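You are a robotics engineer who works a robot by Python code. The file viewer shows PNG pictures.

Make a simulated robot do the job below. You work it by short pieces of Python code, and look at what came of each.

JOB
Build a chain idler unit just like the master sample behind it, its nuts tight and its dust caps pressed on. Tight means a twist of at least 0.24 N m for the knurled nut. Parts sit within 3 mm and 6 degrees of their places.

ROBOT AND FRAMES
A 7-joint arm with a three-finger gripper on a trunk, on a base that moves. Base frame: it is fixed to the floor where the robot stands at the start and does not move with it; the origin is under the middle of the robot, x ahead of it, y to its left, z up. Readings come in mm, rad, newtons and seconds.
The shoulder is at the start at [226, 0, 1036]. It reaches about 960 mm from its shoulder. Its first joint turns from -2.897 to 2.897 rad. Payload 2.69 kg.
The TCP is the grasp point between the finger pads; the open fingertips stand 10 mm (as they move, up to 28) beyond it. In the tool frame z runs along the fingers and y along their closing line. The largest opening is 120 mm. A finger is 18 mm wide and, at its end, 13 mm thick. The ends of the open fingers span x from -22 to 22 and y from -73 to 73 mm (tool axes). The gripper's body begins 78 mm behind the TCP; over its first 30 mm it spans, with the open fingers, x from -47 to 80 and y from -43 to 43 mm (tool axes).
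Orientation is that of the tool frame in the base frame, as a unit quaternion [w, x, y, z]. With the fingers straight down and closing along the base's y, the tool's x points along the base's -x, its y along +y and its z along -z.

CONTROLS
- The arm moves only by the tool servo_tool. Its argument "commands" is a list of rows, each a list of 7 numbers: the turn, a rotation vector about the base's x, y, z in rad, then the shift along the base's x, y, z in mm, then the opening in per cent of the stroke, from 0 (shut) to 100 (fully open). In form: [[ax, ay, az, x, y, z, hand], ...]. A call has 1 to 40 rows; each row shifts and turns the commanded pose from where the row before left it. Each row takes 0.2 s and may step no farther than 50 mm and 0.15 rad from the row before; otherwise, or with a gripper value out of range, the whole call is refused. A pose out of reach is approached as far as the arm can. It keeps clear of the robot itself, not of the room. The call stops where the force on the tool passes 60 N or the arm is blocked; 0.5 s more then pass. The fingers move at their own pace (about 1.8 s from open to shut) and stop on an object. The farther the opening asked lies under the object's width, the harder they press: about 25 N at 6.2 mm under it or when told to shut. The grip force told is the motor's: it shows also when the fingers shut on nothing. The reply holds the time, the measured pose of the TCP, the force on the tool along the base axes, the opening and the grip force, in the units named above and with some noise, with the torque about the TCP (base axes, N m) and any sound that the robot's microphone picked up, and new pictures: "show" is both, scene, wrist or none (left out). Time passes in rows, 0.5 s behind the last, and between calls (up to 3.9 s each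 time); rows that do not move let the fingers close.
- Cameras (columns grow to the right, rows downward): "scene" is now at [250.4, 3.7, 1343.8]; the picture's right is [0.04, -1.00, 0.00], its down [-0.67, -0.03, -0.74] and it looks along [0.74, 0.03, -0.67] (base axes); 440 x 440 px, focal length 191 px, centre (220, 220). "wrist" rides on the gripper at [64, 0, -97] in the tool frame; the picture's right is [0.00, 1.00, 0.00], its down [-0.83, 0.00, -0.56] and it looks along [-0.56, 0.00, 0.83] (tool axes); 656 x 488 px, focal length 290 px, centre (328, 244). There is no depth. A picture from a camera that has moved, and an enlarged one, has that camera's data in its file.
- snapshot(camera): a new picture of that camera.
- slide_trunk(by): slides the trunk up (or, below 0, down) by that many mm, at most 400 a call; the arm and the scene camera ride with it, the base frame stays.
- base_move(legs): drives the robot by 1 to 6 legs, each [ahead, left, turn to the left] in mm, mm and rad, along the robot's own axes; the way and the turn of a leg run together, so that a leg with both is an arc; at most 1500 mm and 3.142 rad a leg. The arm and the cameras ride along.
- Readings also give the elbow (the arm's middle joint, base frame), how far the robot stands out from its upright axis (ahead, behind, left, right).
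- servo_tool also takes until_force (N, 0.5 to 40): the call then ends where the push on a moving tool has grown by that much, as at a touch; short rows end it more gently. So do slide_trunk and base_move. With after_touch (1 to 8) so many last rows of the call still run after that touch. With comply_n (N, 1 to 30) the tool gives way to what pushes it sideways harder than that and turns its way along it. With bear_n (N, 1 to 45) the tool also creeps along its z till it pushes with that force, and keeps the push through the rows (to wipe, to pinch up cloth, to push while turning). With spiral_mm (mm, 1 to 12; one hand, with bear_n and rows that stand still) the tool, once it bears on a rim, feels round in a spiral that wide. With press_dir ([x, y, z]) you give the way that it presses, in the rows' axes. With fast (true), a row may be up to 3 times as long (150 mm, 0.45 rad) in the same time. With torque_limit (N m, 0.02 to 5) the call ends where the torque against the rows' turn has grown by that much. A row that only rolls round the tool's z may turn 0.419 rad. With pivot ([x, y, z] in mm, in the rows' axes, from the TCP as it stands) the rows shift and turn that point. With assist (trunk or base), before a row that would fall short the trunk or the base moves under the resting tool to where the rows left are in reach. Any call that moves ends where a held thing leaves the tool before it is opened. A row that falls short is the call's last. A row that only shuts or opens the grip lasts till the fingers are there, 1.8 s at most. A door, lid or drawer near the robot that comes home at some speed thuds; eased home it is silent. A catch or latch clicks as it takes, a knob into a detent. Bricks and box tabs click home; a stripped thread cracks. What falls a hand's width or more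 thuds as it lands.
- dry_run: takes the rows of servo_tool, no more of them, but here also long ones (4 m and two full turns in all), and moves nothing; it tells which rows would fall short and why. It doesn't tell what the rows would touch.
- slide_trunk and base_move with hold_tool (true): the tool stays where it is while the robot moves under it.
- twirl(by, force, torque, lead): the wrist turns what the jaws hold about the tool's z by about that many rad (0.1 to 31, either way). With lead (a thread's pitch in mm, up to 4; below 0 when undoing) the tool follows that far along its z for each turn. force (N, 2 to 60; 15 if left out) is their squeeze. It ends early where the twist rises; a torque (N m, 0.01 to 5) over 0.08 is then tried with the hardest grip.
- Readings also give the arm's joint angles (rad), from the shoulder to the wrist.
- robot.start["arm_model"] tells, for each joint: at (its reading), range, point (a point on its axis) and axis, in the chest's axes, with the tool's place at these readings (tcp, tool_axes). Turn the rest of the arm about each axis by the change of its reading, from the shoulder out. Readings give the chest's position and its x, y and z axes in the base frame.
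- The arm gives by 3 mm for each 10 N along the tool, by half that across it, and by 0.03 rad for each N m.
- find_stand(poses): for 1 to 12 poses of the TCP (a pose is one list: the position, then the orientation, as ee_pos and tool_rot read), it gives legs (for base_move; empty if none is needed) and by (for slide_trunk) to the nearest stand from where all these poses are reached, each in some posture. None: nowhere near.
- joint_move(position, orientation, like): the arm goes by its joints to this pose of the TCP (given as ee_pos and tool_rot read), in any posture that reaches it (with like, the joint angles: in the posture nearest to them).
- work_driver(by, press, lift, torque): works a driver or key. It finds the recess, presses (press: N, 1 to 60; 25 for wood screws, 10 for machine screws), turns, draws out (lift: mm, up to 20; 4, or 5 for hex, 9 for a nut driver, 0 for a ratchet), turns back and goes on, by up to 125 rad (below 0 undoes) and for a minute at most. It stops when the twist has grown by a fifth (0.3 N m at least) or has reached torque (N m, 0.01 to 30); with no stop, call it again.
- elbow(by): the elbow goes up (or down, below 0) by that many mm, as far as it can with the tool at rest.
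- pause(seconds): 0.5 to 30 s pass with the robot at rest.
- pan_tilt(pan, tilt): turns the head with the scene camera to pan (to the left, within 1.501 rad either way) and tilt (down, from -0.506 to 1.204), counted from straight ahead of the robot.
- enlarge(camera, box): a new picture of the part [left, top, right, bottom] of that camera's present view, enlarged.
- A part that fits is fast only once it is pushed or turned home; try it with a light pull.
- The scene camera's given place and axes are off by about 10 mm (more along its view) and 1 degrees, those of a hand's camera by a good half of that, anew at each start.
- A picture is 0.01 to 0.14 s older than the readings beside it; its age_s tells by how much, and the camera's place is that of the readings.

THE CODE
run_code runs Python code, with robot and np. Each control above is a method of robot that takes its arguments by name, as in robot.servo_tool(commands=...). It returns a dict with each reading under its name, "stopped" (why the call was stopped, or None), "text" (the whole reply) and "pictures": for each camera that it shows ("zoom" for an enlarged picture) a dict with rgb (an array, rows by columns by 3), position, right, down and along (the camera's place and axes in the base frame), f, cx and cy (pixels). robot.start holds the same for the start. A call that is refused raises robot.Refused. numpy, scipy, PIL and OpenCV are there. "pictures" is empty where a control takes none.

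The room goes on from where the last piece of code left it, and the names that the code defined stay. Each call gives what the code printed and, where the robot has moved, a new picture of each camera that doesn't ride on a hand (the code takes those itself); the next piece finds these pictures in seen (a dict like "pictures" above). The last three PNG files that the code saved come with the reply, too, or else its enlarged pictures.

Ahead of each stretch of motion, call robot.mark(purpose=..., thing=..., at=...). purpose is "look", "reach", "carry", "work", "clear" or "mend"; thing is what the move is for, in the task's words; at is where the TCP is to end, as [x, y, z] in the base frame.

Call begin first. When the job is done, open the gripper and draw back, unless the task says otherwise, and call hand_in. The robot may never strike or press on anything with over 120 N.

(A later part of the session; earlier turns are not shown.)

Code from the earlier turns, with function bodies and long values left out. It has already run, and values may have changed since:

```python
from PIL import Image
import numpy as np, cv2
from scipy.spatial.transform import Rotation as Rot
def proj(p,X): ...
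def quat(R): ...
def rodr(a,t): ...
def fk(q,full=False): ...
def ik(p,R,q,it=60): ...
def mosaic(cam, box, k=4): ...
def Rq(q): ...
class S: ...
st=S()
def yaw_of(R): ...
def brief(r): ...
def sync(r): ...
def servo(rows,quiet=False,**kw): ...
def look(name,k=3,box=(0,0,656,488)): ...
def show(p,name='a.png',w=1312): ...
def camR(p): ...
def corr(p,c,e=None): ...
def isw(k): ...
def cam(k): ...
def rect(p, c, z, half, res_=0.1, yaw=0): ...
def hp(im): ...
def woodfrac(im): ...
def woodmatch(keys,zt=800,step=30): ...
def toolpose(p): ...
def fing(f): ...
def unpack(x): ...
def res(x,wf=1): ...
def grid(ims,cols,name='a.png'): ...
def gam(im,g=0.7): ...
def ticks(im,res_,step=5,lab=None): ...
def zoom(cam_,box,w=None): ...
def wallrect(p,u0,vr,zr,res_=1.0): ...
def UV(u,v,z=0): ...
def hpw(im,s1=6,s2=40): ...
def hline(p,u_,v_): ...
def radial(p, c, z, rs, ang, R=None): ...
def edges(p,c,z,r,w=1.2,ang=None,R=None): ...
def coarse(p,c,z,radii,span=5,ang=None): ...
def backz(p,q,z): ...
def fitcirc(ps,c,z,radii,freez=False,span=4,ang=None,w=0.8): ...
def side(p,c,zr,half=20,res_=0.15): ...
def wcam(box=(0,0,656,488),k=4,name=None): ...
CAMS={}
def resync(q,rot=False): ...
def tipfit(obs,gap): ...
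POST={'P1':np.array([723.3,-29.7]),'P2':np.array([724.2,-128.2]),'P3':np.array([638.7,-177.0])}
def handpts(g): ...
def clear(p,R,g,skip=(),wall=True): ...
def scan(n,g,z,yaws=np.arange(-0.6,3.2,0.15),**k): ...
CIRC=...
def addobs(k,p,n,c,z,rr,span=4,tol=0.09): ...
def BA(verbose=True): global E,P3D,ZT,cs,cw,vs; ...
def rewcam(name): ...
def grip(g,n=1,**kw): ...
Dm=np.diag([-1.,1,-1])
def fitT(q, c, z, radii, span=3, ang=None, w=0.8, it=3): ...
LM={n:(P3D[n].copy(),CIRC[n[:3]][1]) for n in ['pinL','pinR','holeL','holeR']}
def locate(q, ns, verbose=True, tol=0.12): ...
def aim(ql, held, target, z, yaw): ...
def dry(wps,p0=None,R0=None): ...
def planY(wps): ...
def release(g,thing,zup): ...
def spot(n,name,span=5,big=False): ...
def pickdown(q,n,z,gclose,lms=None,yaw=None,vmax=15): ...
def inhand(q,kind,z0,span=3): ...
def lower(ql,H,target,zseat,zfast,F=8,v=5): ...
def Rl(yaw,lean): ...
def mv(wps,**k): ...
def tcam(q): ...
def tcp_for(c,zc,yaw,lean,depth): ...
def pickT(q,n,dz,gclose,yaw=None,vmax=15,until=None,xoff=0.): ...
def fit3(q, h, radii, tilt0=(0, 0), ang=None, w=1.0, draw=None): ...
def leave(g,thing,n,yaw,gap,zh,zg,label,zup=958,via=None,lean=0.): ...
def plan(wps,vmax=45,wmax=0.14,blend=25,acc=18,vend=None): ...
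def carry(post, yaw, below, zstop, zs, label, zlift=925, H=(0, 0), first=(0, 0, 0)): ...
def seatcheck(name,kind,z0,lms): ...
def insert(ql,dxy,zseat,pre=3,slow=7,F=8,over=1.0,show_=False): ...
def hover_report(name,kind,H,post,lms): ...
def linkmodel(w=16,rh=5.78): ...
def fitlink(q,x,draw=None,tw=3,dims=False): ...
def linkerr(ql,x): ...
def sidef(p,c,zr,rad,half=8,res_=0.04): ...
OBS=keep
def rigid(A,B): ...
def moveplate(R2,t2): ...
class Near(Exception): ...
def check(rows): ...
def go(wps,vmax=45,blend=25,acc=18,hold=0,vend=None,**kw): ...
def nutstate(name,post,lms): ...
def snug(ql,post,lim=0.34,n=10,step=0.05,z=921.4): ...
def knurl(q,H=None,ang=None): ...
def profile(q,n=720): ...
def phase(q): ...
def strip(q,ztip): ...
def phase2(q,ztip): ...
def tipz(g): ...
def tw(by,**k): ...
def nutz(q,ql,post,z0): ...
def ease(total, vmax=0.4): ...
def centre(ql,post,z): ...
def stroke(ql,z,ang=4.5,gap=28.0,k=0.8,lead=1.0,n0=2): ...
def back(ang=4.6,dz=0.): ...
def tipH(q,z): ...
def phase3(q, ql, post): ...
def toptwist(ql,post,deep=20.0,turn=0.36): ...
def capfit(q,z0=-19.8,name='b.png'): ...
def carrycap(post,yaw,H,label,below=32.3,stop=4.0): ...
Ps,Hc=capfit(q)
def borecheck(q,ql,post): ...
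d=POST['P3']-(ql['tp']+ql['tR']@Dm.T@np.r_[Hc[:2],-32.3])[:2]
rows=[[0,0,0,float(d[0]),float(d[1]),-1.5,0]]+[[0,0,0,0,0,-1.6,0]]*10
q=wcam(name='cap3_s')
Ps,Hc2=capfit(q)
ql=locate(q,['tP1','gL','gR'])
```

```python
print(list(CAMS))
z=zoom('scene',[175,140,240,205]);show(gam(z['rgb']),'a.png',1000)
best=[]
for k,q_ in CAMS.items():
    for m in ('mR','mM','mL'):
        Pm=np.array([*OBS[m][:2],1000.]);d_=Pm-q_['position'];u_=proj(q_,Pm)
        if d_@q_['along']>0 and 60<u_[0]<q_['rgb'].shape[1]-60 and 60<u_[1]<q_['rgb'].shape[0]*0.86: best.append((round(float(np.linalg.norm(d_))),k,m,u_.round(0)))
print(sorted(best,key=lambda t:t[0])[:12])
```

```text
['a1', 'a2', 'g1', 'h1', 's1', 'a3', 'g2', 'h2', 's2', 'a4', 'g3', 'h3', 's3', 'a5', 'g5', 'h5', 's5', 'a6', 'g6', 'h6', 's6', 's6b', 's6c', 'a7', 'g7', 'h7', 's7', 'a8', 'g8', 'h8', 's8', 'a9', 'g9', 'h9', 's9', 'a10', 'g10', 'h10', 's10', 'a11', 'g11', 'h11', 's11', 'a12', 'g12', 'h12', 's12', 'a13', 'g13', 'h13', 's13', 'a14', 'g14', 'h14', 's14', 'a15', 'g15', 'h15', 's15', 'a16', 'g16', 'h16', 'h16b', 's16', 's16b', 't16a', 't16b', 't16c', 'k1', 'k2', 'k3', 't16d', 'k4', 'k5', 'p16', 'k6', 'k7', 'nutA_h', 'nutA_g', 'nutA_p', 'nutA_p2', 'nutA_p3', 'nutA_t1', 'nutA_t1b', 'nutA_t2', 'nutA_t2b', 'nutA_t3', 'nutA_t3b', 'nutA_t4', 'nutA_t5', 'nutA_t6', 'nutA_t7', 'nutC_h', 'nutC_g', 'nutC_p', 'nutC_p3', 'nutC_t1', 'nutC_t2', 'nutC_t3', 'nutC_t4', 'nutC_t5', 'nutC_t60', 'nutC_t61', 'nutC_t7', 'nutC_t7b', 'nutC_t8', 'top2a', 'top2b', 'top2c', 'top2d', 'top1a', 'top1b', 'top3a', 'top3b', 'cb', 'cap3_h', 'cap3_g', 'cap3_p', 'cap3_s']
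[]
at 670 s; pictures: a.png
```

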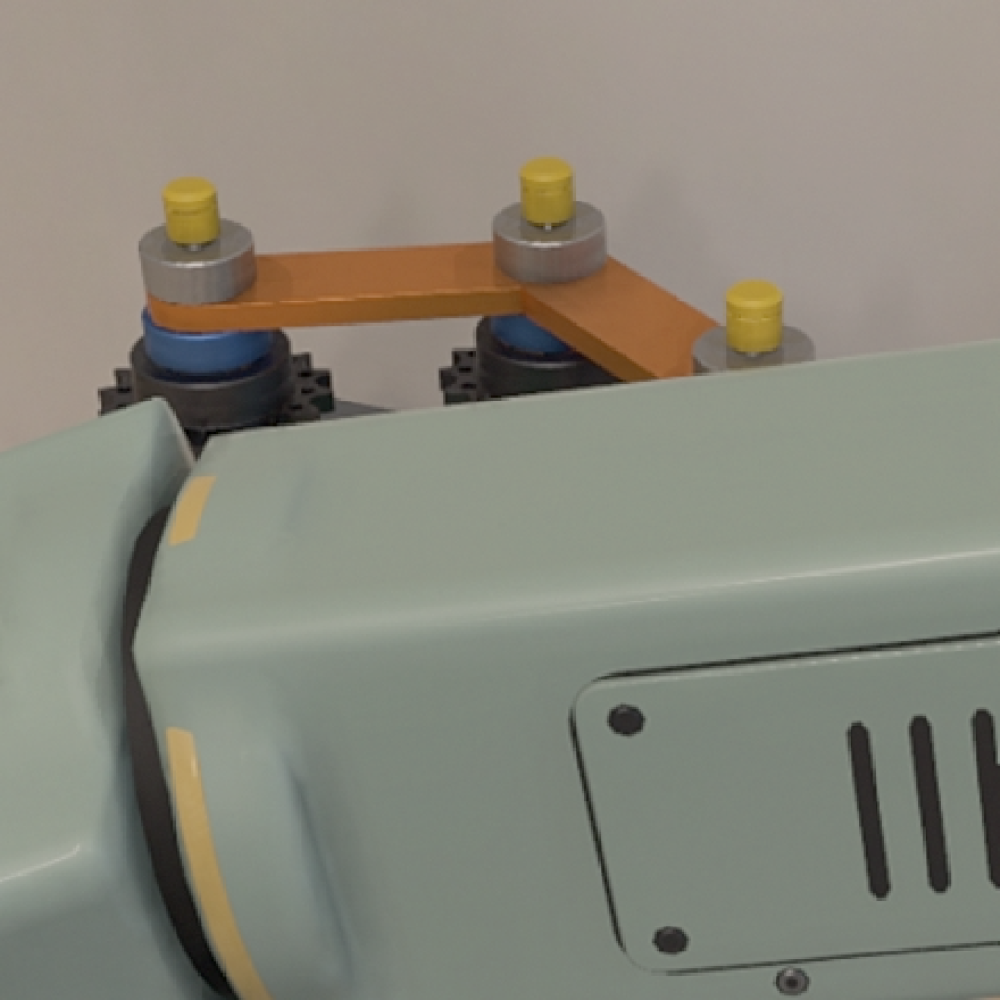

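```python
st.p=ql['tp'].copy();st.R=ql['tR'].copy();st.yaw=yaw_of(st.R)
release(28,'first dust cap',962.)
OBS['capP3']=(*POST['P3'],7.5,919.4);LM.pop('tP3')
c=OBS['cap2'];robot.mark(purpose='reach',thing='second dust cap',at=[float(c[0]),float(c[1]),830.])
st.skip=('P3','capP3','nutP3')
x,y=st.p[:2]
r=mv([([x,y,964],None,30),([x+60,y-22,964],-0.25,30),([c[0],c[1],905],-0.1,30),([c[0],c[1],856],-0.1,30)],blend=18)
st.skip=()
q,cc,ok=spot('cap2','cap2_h');show(q)
z=zoom('scene',[255,235,320,300]);show(gam(z['rgb']),'b.png',900)
```

```text
least clearance (16.0, 'cap2', array([ 800., -209.,  856.]))
t 673.0 p [801.2, -208.9, 857.5] yaw -0.114 z [ 0.    0.01 -1.  ] F [-0.2, 0.5, -0.4] T [0.04, -0.01, -0.05] gap 29.6 gf 0.0 stop None
   > joints allow a turn about the tool's z of: [0.873, -5.061]
   err [ 0.95 -0.27  1.5 ] q [-0.428, 1.709, 1.555, 1.662, 1.435, 1.581, 2.023] elbow [647.0, 116.9, 1087.1]
spot cap2 [ 801.11 -210.37  810.  ] [7.44] 0.023 moved [ 0.87 -1.74] rel [  0.01  -1.52 -46.4 ] tilt [0.78 7.99] OK
at 673 s; pictures: scene, a.png, b.png
```

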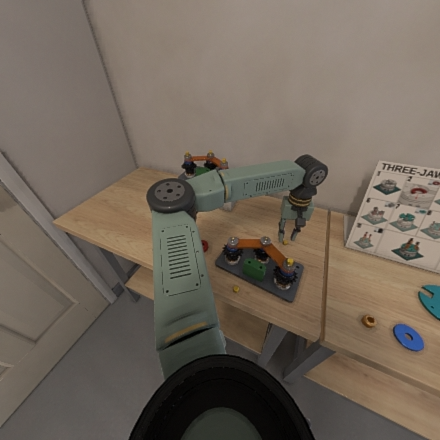

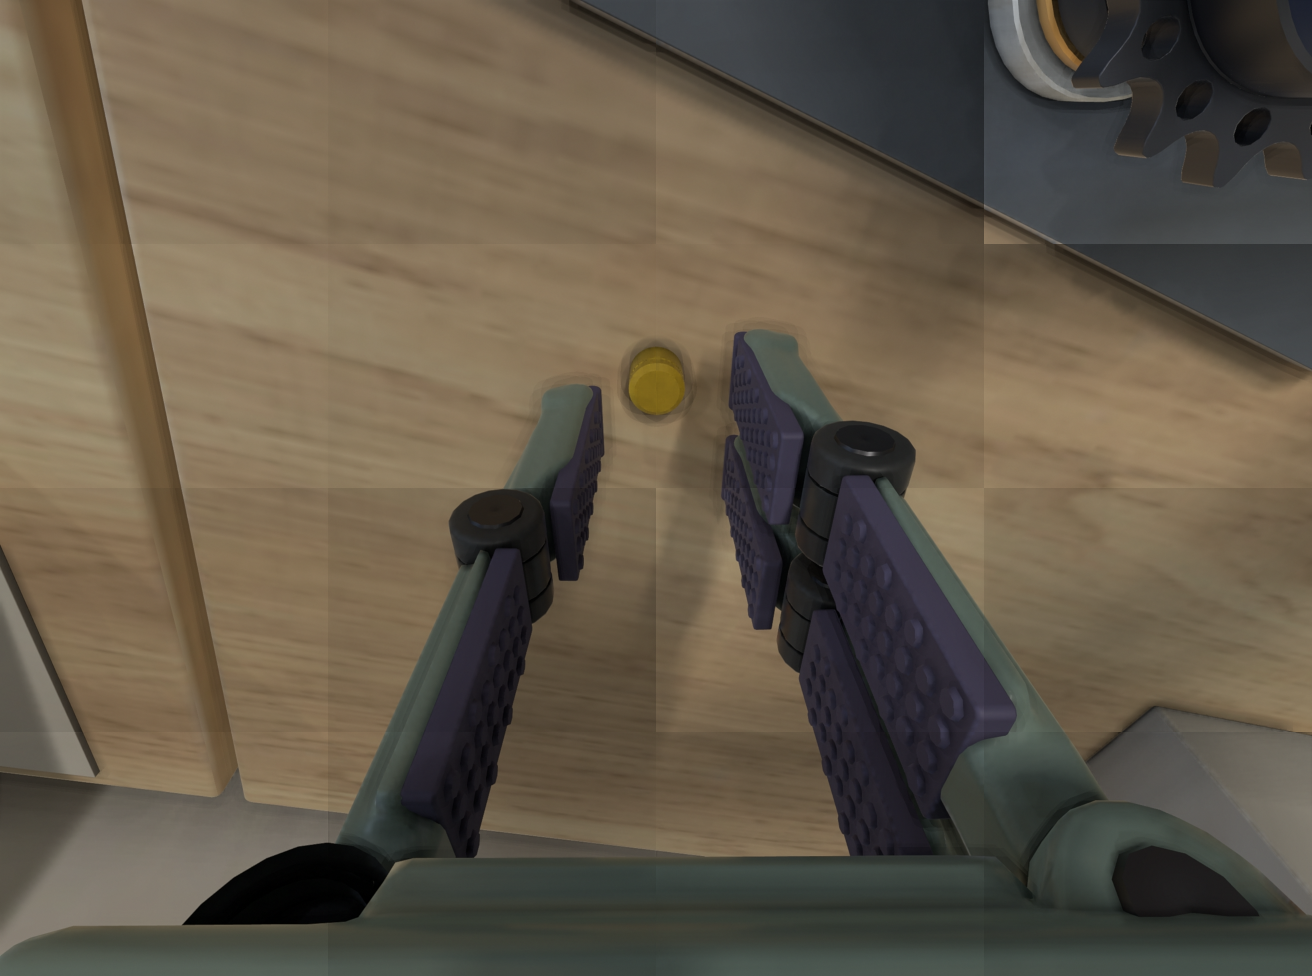

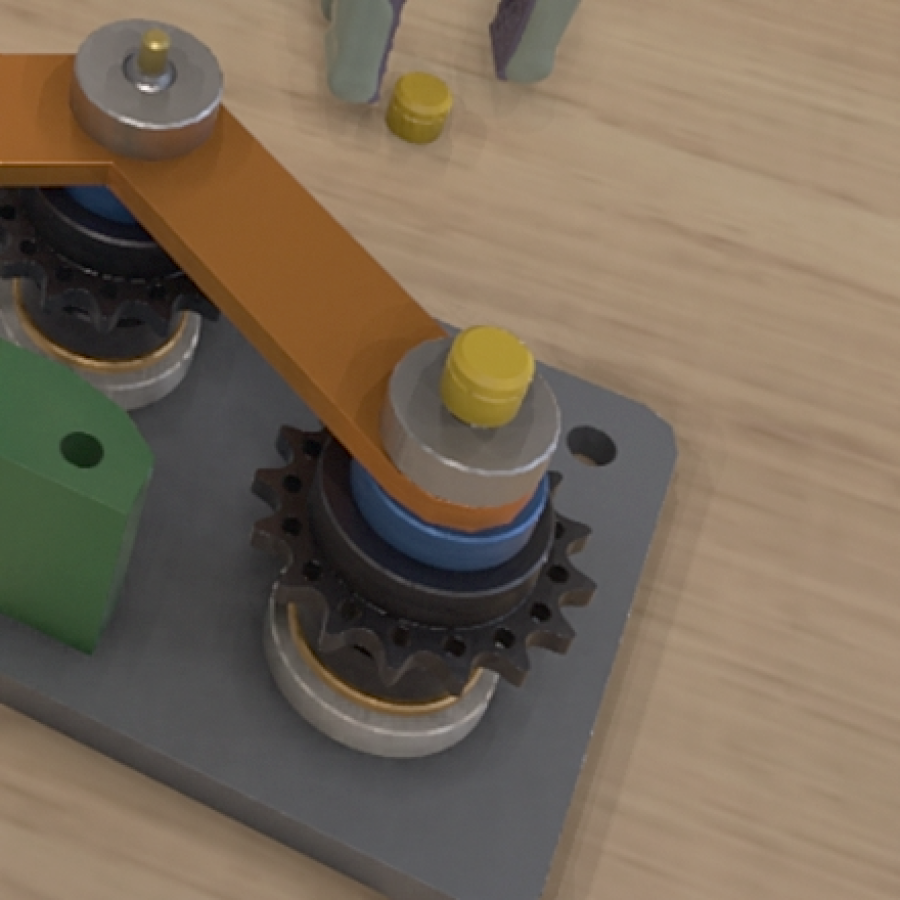

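```python
st.skip=('cap2',);st.yaw=yaw_of(q['tR'])
c2,r=pickT(q,'cap2',19.8,8,yaw=-0.1,vmax=8,until=6)
st.skip=()
q=wcam(name='cap2_g');show(q);Ps,Hc=capfit(q)
```

```text
hand [ 801.15 -208.27  856.65] z by size 857.5 part [ 801.28 -209.8   810.  ] rel [  0.13  -1.53 -46.65] 0.003
   least clearance (44.2, 'sprP2', array([ 801., -210.,  830.]))
t 674.4 p [800.6, -210.0, 830.2] yaw -0.104 z [ 0.  0. -1.] F [-0.3, -0.8, -0.2] T [0.0, -0.01, 0.01] gap 29.6 gf 0.1 stop None
   > joints allow a turn about the tool's z of: [0.873, -5.061]
   err [-0.68 -0.2   0.4 ] q [-0.429, 1.674, 1.59, 1.67, 1.47, 1.541, 2.012] elbow [651.9, 117.5, 1074.6]
t 675.5 p [800.6, -210.0, 830.1] yaw -0.098 z [ 0.  0. -1.] F [0.2, 0.7, 0.6] T [0.0, -0.03, -0.01] gap 13.8 gf 20.9 stop None
   > mean force: [-0.15, 0.0, 0.01]
   > joints allow a turn about the tool's z of: [0.873, -5.061]
cap by size [  0.29   0.44 -20.56] 0.048 | at z0 [ -0.13   0.41 -19.8 ] [7.45] 0.035 top face [ -0.12   0.42 -18.3 ] [5.98] 0.021
at 675 s; pictures: scene, a.png, b.png
```

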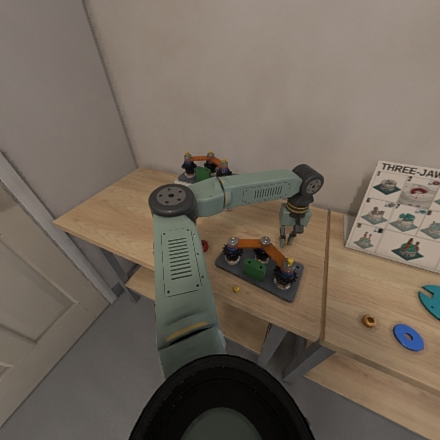

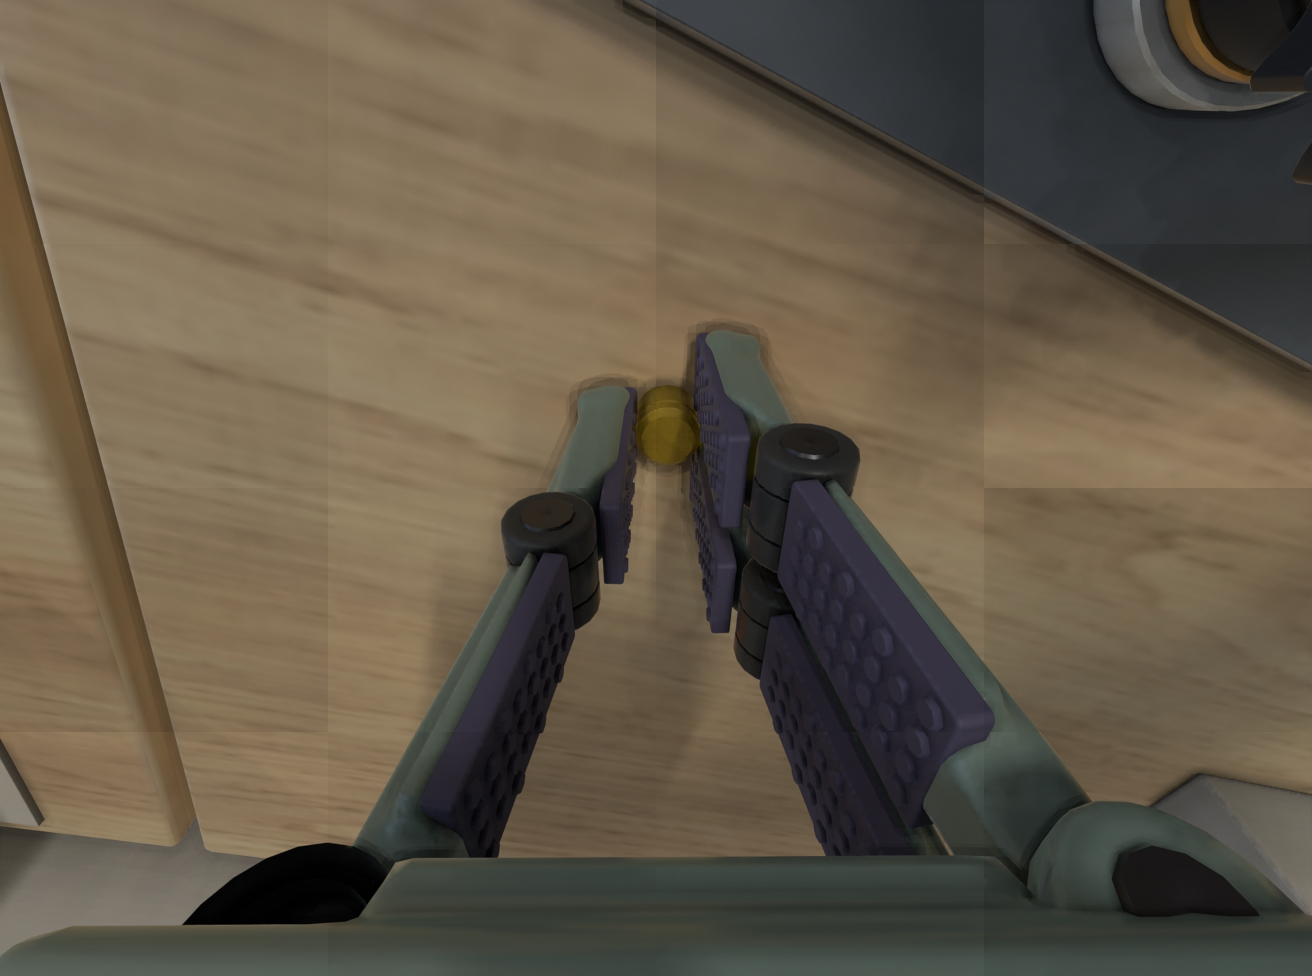

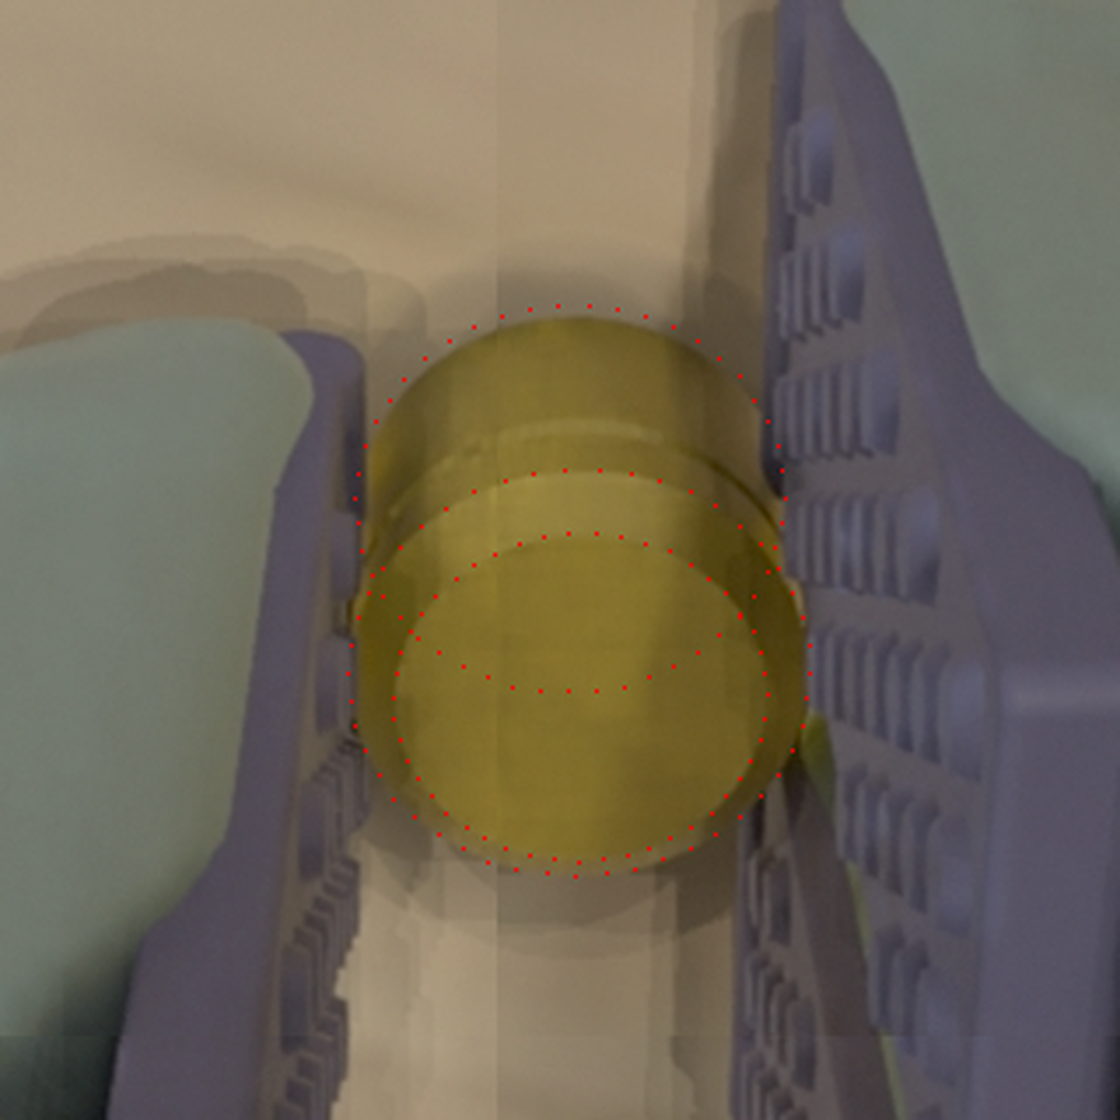

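```python
st.p=np.array([800.9,-209.7,830.4]);st.R=q['tR'].copy();st.yaw=yaw_of(st.R)
st.skip=('P2',);Hc=np.array([0.35,0.44,-33.0])
r=carrycap('P2',-0.3,Hc,'second dust cap',below=33,stop=5)
q=wcam(name='cap2_p');show(q);Ps,H_=capfit(q,-20.4)
ql=locate(q,['holeR','tP1','gL','gR','holeL','redB'])
print('cap',ql['tp']+ql['tR']@Dm.T@Hc,POST['P2'])
def nutring(q,ql,post):
    h=Dm@ql['tR'].T@(np.r_[POST[post],903.05]-ql['tp']);t=tcam(q);im=gam(q['rgb']).copy();a=np.linspace(0,2*np.pi,60)
    for zz,rr_ in ((h[2],15.4),(h[2],5.9),(h[2]+2.4,4.0),(h[2]+2.4,3.0)):
        for u_ in proj(t,np.c_[h[0]+rr_*np.cos(a),h[1]+rr_*np.sin(a),0*a+zz]): im[int(u_[1]),int(u_[0])]=(255,0,0)
    u_=proj(t,h).astype(int);Image.fromarray(im[u_[1]-140:u_[1]+140,u_[0]-140:u_[0]+140]).resize((1120,1120),Image.LANCZOS).save('c.png')
nutring(q,ql,'P2')
```

```text
least clearance (20.5, 'nutP2', array([ 723., -114.,  952.]))
t 677.8 p [724.1, -114.7, 952.3] yaw -0.307 z [ 0.01 -0.01 -1.  ] F [0.9, -0.1, 0.3] T [-0.01, 0.0, 0.0] gap 13.8 gf 20.9 stop None
   > joints allow a turn about the tool's z of: [0.873, -5.236]
   err [ 1.5  -0.38 -0.1 ] q [-0.752, 1.789, 1.307, 1.981, 1.265, 1.712, 2.169] elbow [585.4, 214.5, 1122.5]
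cap by size [  0.4    0.45 -20.79] 0.002 | at z0 [  0.18   0.44 -20.4 ] [7.47] 0.03 top face [  0.24   0.45 -18.9 ] [6.02] 0.021
   holeR [ 2.12 -0.53] [5.51] 0.03 
   tP1 [ 1.77 -0.28] [2.1] 0.066 
   gL [ 2.12 -0.4 ] [4.49] 0.047 
   gR [ 2.04 -0.62] [4.53] 0.064 
   holeL [ 1.97 -0.25] [5.5] 0.03 
   redB [ 1.7  -0.32] [23.94 10.27] 0.042 
   pose [ 723.14 -114.42  951.78] shift [-1.99  0.31 -0.12] tilt [ 7.75 -4.66] yaw -0.3018 res 1.38
cap [ 723.86 -114.26  918.79] [ 723.06 -114.01]
at 678 s; pictures: scene, a.png, b.png, c.png
```

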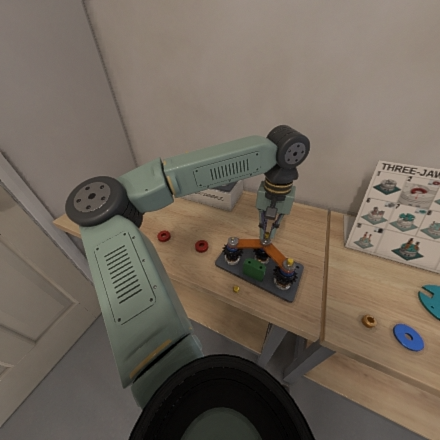

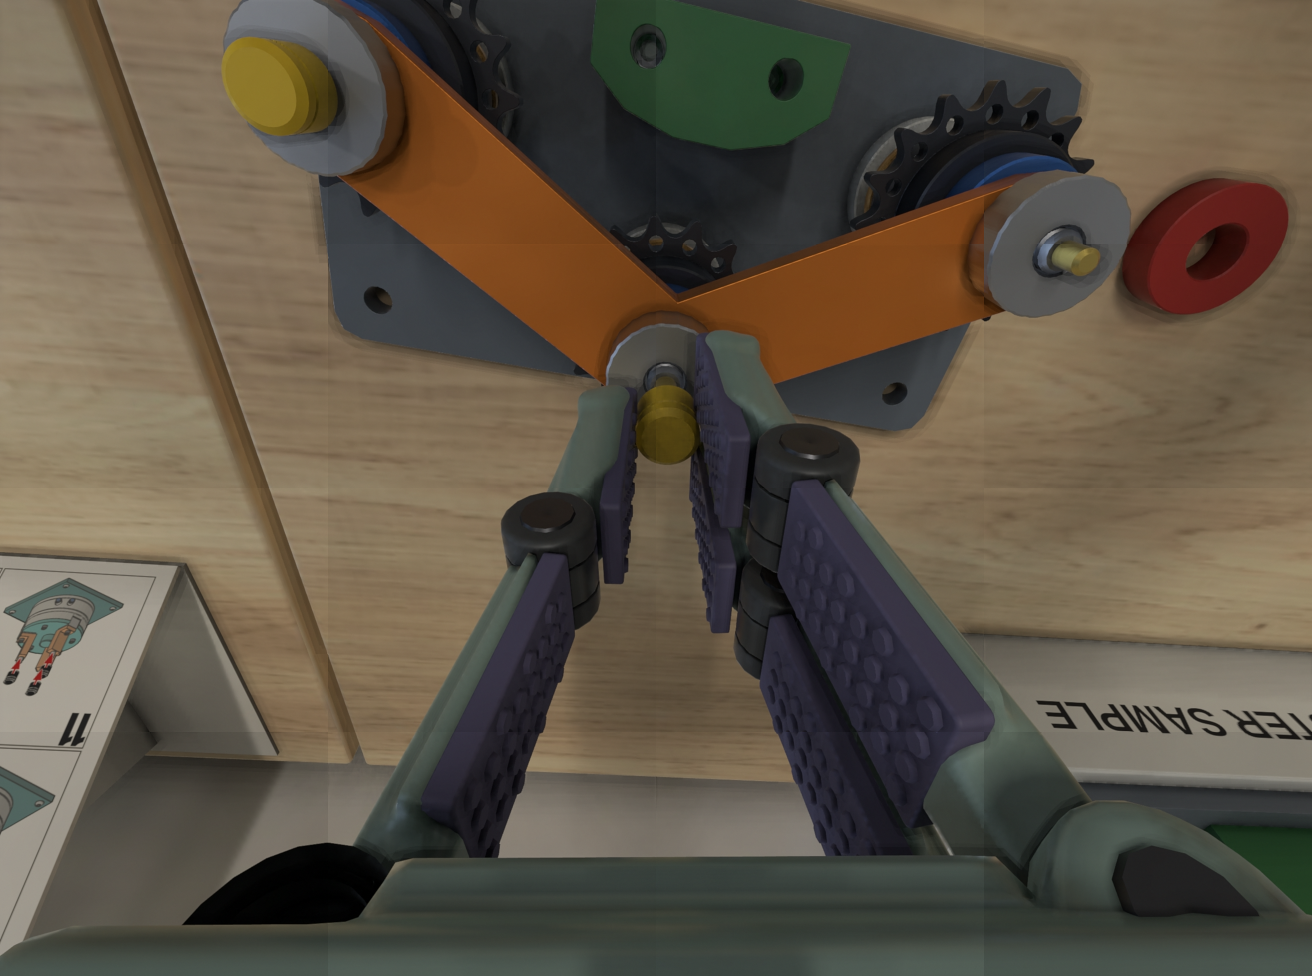

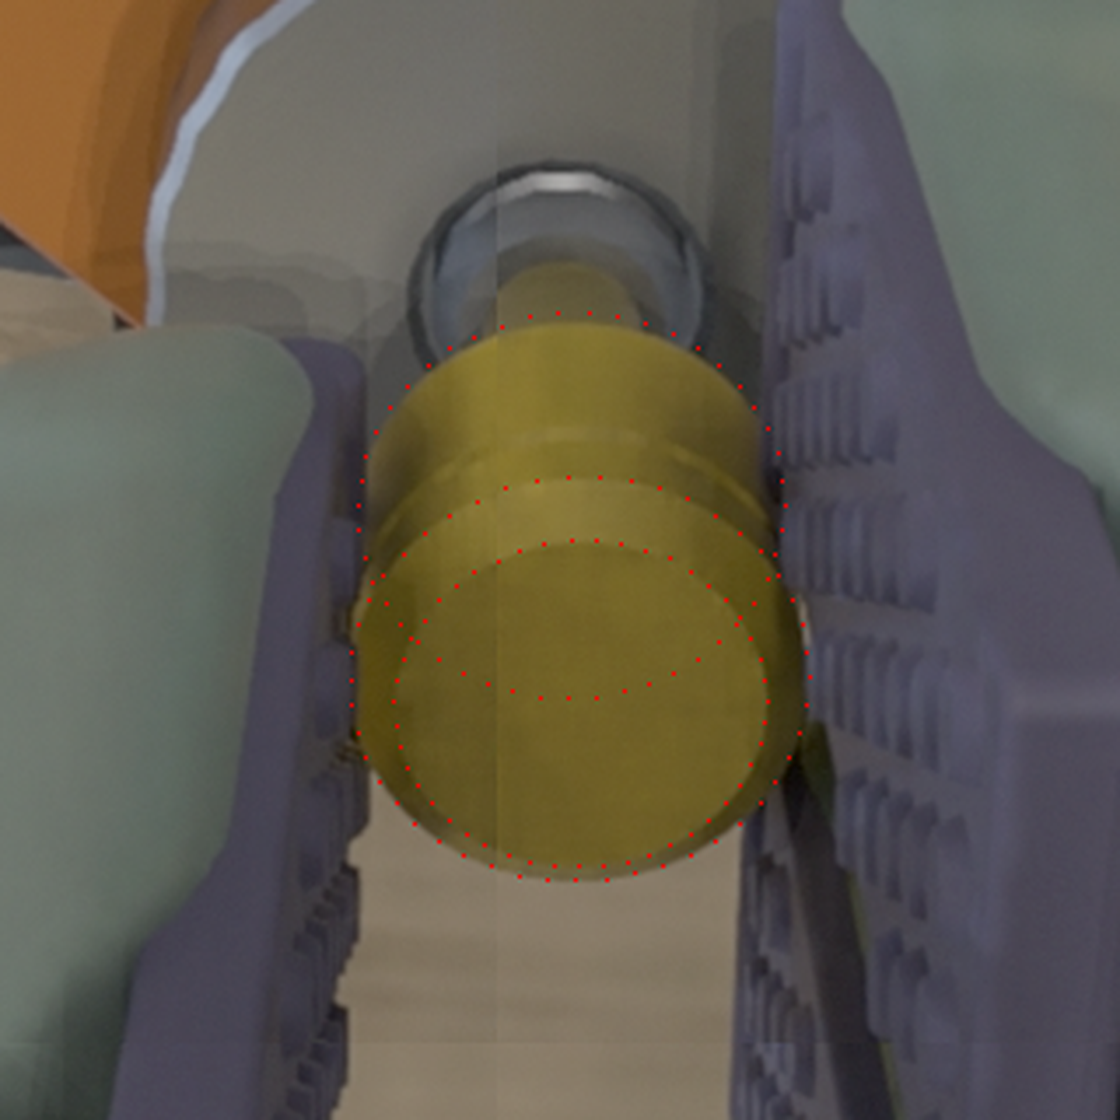

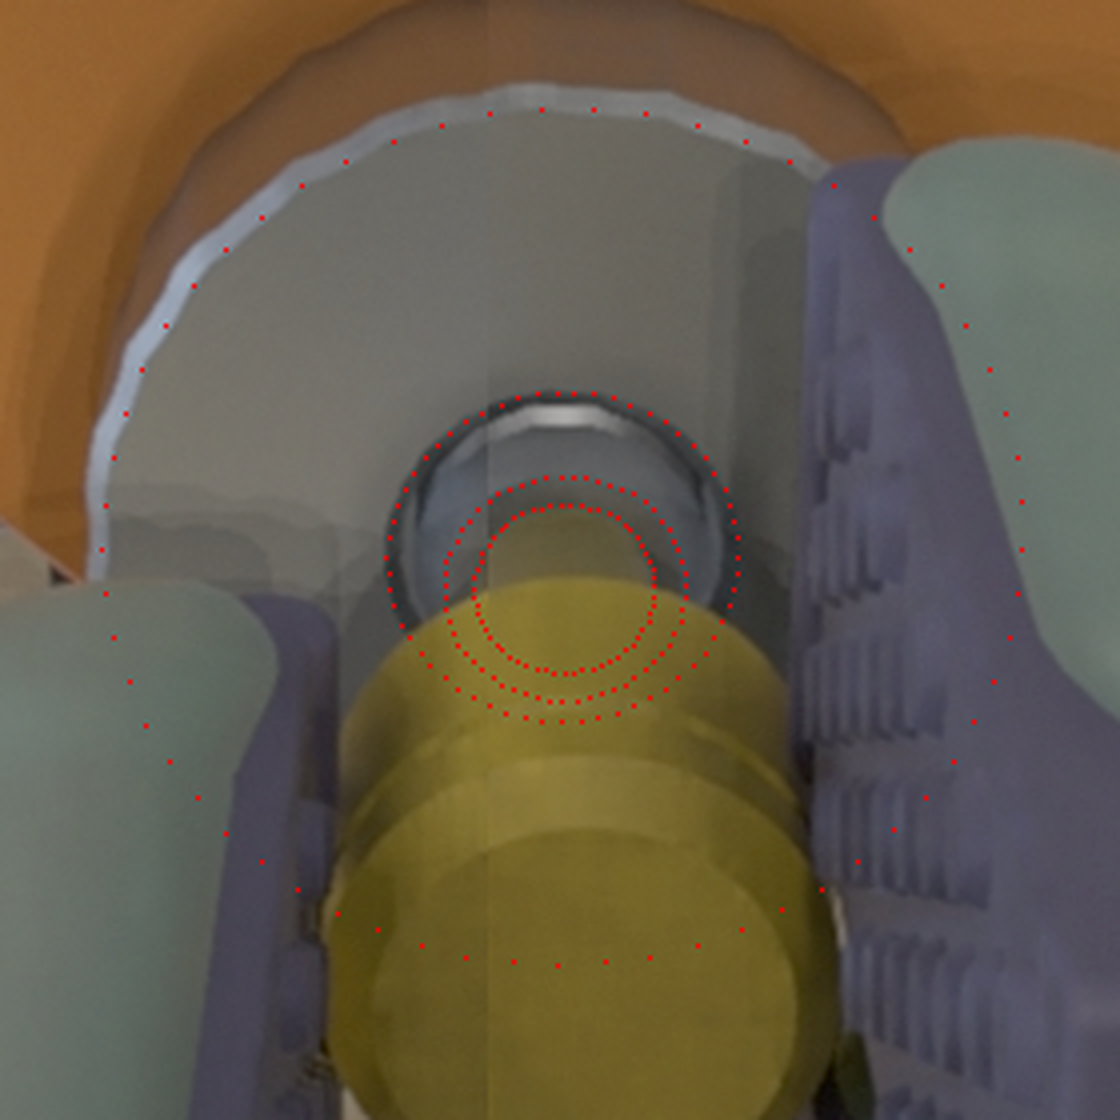

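```python
Hc=np.array([0.55,0.44,-33.0])
d=POST['P2']-(ql['tp']+ql['tR']@Dm.T@Hc)[:2];print(d)
robot.mark(purpose='work',thing='second dust cap',at=[722.3,-114.2,938.])
rows=[[0,0,0,float(d[0])*0.9,float(d[1])*0.9,-1.5,0]]+[[0,0,0,0,0,-1.7,0]]*11;st.g=0
r=servo(rows,until_force=10)
q=wcam(name='cap2_s');show(q);Ps,H_=capfit(q,-20.4)
ql=locate(q,['holeR','tP1','gL','gR','holeL','redB'])
print('cap bottom',ql['tp']+ql['tR']@Dm.T@(Ps-[0,0,12.5]),POST['P2'])
```

```text
[-0.99  0.31]
t 680.8 p [722.0, -116.2, 938.5] yaw -0.307 z [ 0.01 -0.01 -1.  ] F [0.7, -2.7, 1.2] T [0.02, 0.03, -0.02] gap 13.8 gf 21.2 stop stopped in row 12: the force on the tool changed by as much as was asked; the commanded pose now lies on the row's line, as far along as the tool got
   > joints allow a turn about the tool's z of: [0.873, -5.236]
   > heard: snap
   > stopped in row 12: the force on the tool changed by as much as was asked; the commanded pose now lies on the row's line, as far along as the tool got
cap by size [  0.47   0.45 -20.75] 0.004 | at z0 [  0.28   0.44 -20.4 ] [7.48] 0.029 top face [  0.35   0.45 -18.9 ] [6.02] 0.015
   holeR [ 0.71 -1.43] [5.53] 0.031 
   tP1 [2.27 3.12] [1.87] 0.156 SKIP
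   gL [ 1.02 -0.81] [4.51] 0.04 
   gR [ 0.82 -1.05] [4.58] 0.075 
   holeL [ 1.14 -0.83] [5.51] 0.037 
   redB [ 1.11 -0.44] [24.02 10.3 ] 0.039 
   pose [ 722.35 -114.2   938.03] shift [-0.94  1.03 -0.69] tilt [ 9.28 -6.18] yaw -0.3020 res 1.0
cap bottom [ 723.24 -114.12  904.79] [ 723.06 -114.01]
at 681 s; pictures: scene, a.png, b.png
```

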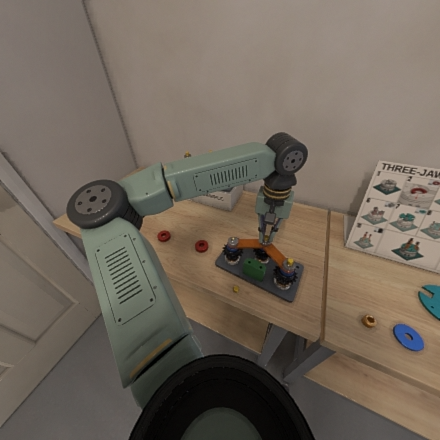

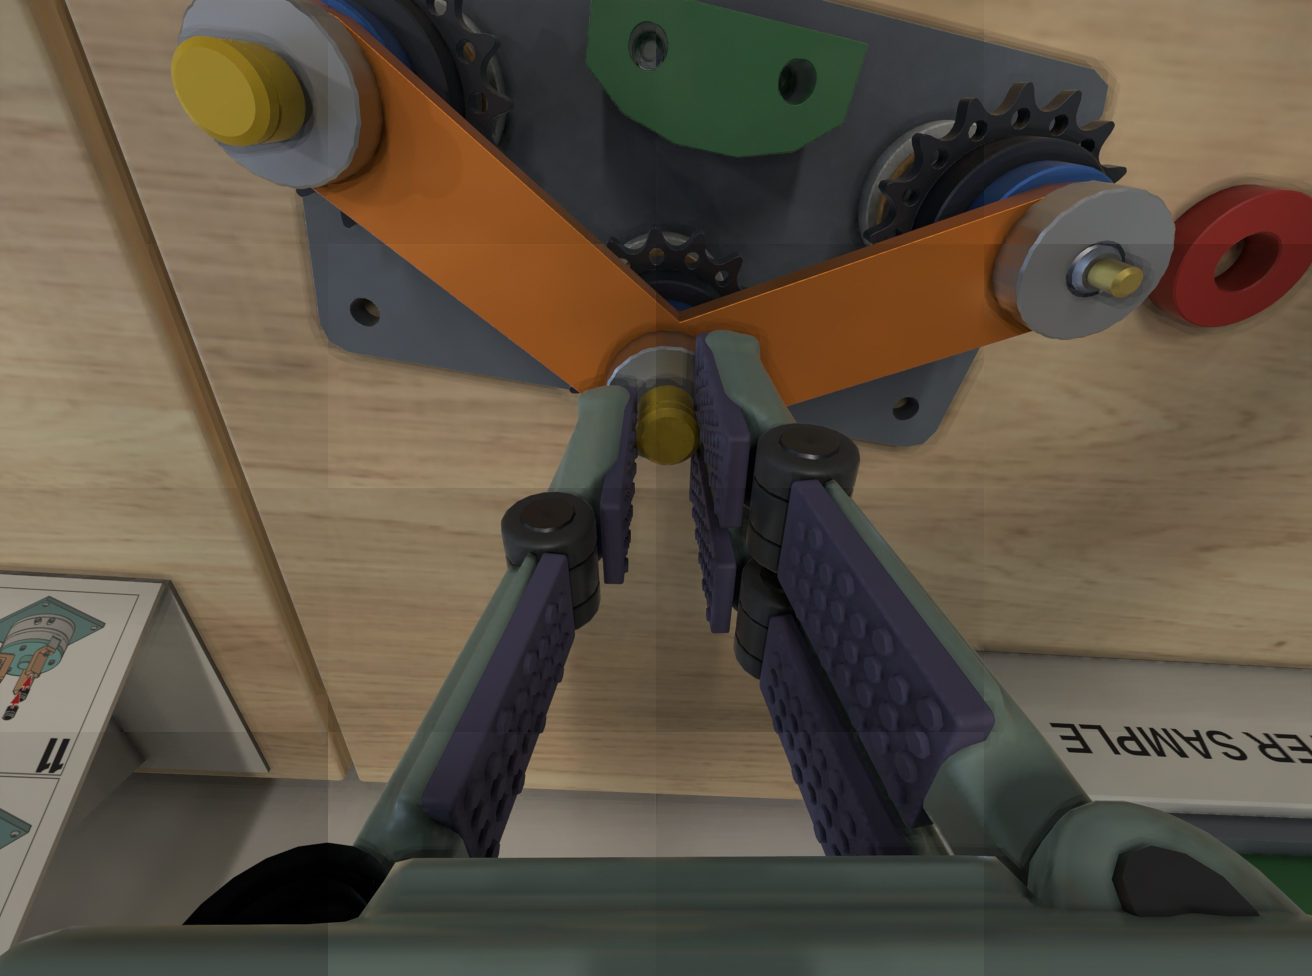

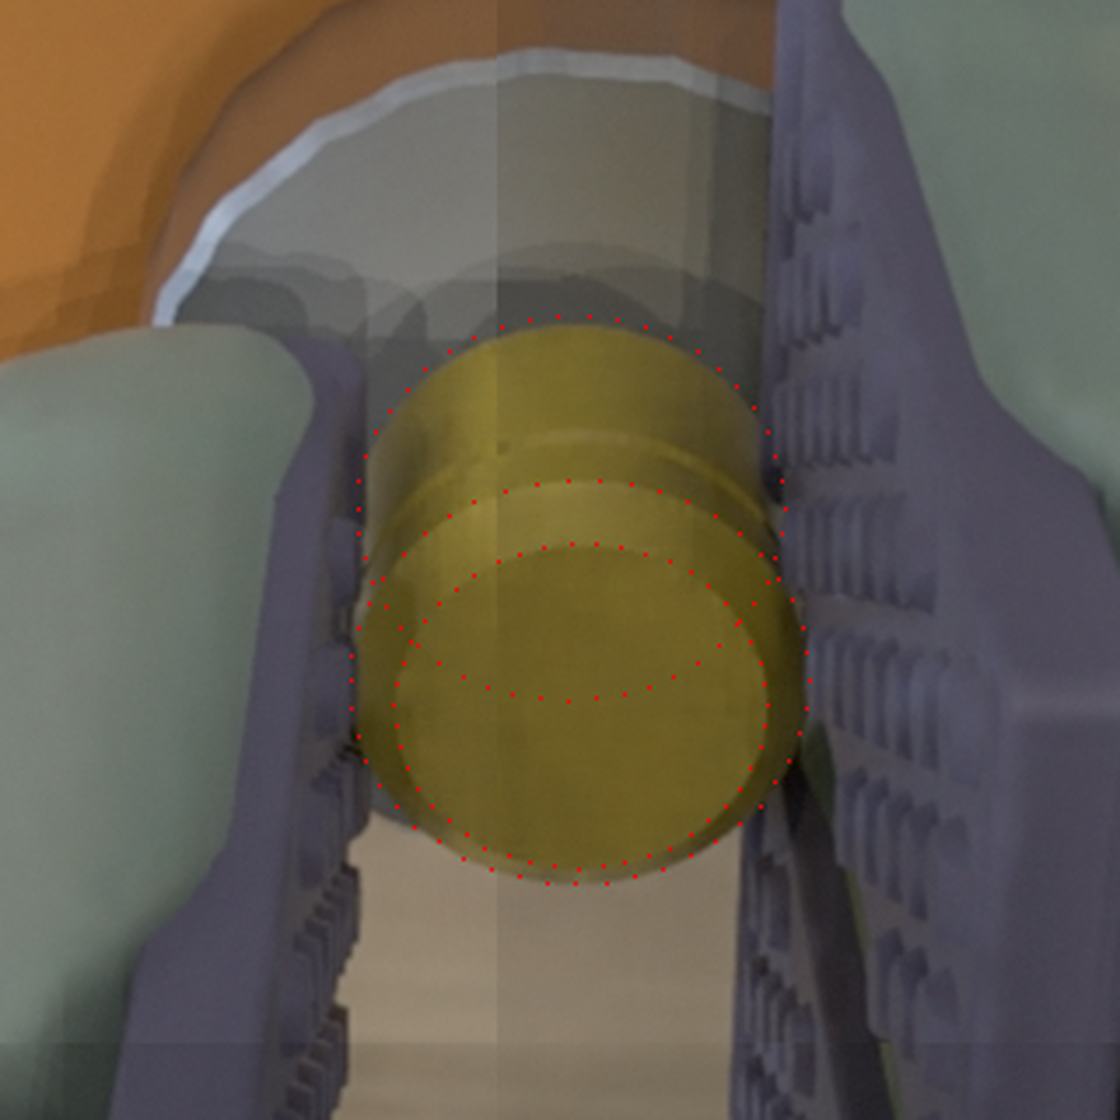

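```python
st.p=ql['tp'].copy();st.R=ql['tR'].copy();st.yaw=yaw_of(st.R)
c=OBS['cap1'];x,y=st.p[:2]
dry([([x,y,964],st.yaw),([c[0],c[1],930],-0.22),([c[0],c[1],829],-0.22),([c[0],c[1],930],-0.22),([*POST['P1'],964],-0.1),([*POST['P1'],935],-0.1)])
release(28,'second dust cap',964.)
OBS['capP2']=(*POST['P2'],7.5,919.4);LM.pop('tP2')
robot.mark(purpose='reach',thing='third dust cap',at=[float(c[0]),float(c[1]),830.])
st.skip=('P2','capP2','nutP2')
r=mv([([x,y,965],None,30),([x-55,y+44,965],-0.26,30),([c[0],c[1],925],-0.22,30),([c[0],c[1],856],-0.22,30)],blend=18)
st.skip=()
q,cc,ok=spot('cap1','cap1_h');show(q)
```

```text
every row is in reach
   least clearance (16.0, 'cap1', array([614., -27., 856.]))
t 683.8 p [613.5, -27.3, 855.5] yaw -0.229 z [-0.01  0.01 -1.  ] F [-0.4, -0.2, -0.3] T [0.05, 0.01, 0.0] gap 29.6 gf 0.1 stop None
   > joints allow a turn about the tool's z of: [0.873, -5.061]
   err [-0.29 -0.02 -0.5 ] q [-1.127, 1.628, 1.405, 2.443, 1.4, 1.639, 2.047] elbow [496.1, 310.4, 1066.5]
spot cap1 [615.29 -27.75 810.  ] [7.53] 0.039 moved [ 1.5  -0.47] rel [  0.14  -0.1  -46.15] tilt [-7.62  5.33] OK
at 684 s; pictures: scene, a.png
```

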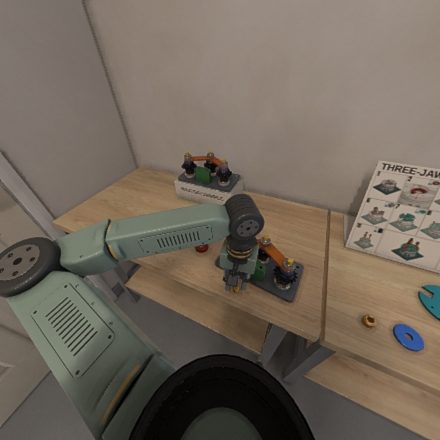

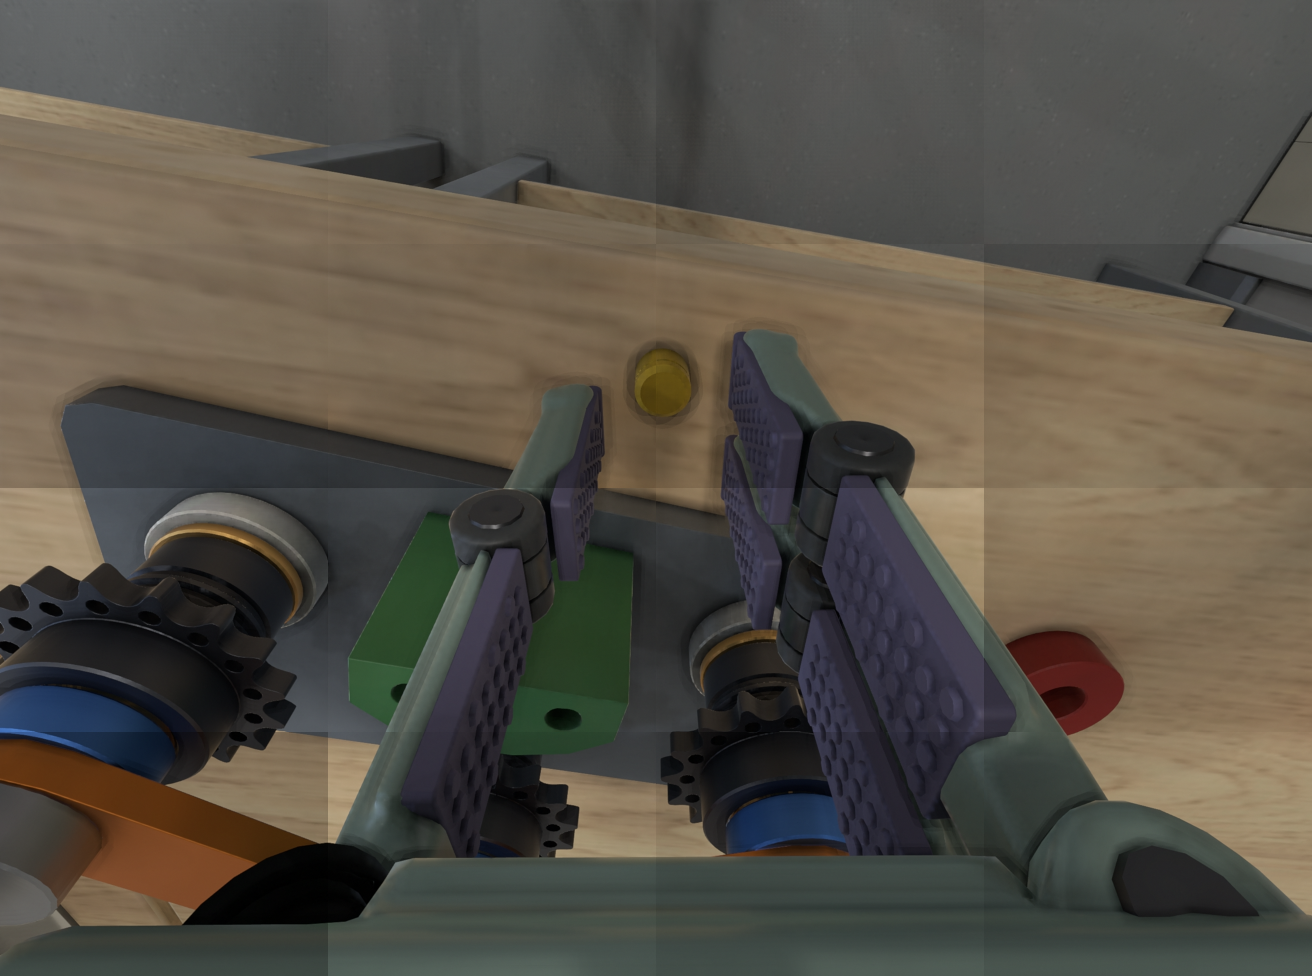

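```python
st.skip=('cap1',);st.yaw=yaw_of(q['tR'])
c1,r=pickT(q,'cap1',19.9,8,yaw=-0.22,vmax=8,until=6)
st.skip=()
q=wcam(name='cap1_g');show(q);Ps,Hc=capfit(q)
```

```text
hand [614.32 -26.88 855.53] z by size 855.58 part [614.21 -26.93 810.  ] rel [ -0.12  -0.06 -45.53] 0.037
   least clearance (32.0, 'green2', array([614., -27., 830.]))
t 685.3 p [612.8, -27.9, 832.1] yaw -0.218 z [-0. -0. -1.] F [-0.5, -0.3, 0.1] T [0.02, 0.0, -0.02] gap 29.6 gf 0.0 stop None
   > joints allow a turn about the tool's z of: [0.873, -5.061]
   err [-1.41 -0.97  2.2 ] q [-1.136, 1.599, 1.477, 2.461, 1.477, 1.606, 2.037] elbow [492.6, 312.9, 1052.0]
t 686.4 p [612.4, -27.7, 832.0] yaw -0.218 z [-0. -0. -1.] F [0.4, -0.8, 0.3] T [-0.02, -0.02, 0.01] gap 13.9 gf 20.7 stop None
   > mean force: [0.1, -0.08, -0.01]
   > joints allow a turn about the tool's z of: [0.873, -5.061]
cap by size [ -2.35   0.24 -17.53] 0.139 | at z0 [ -1.14   0.27 -19.8 ] [7.63] 0.117 top face [ -0.34   0.61 -18.3 ] [5.96] 0.07
at 686 s; pictures: scene, a.png, b.png
```

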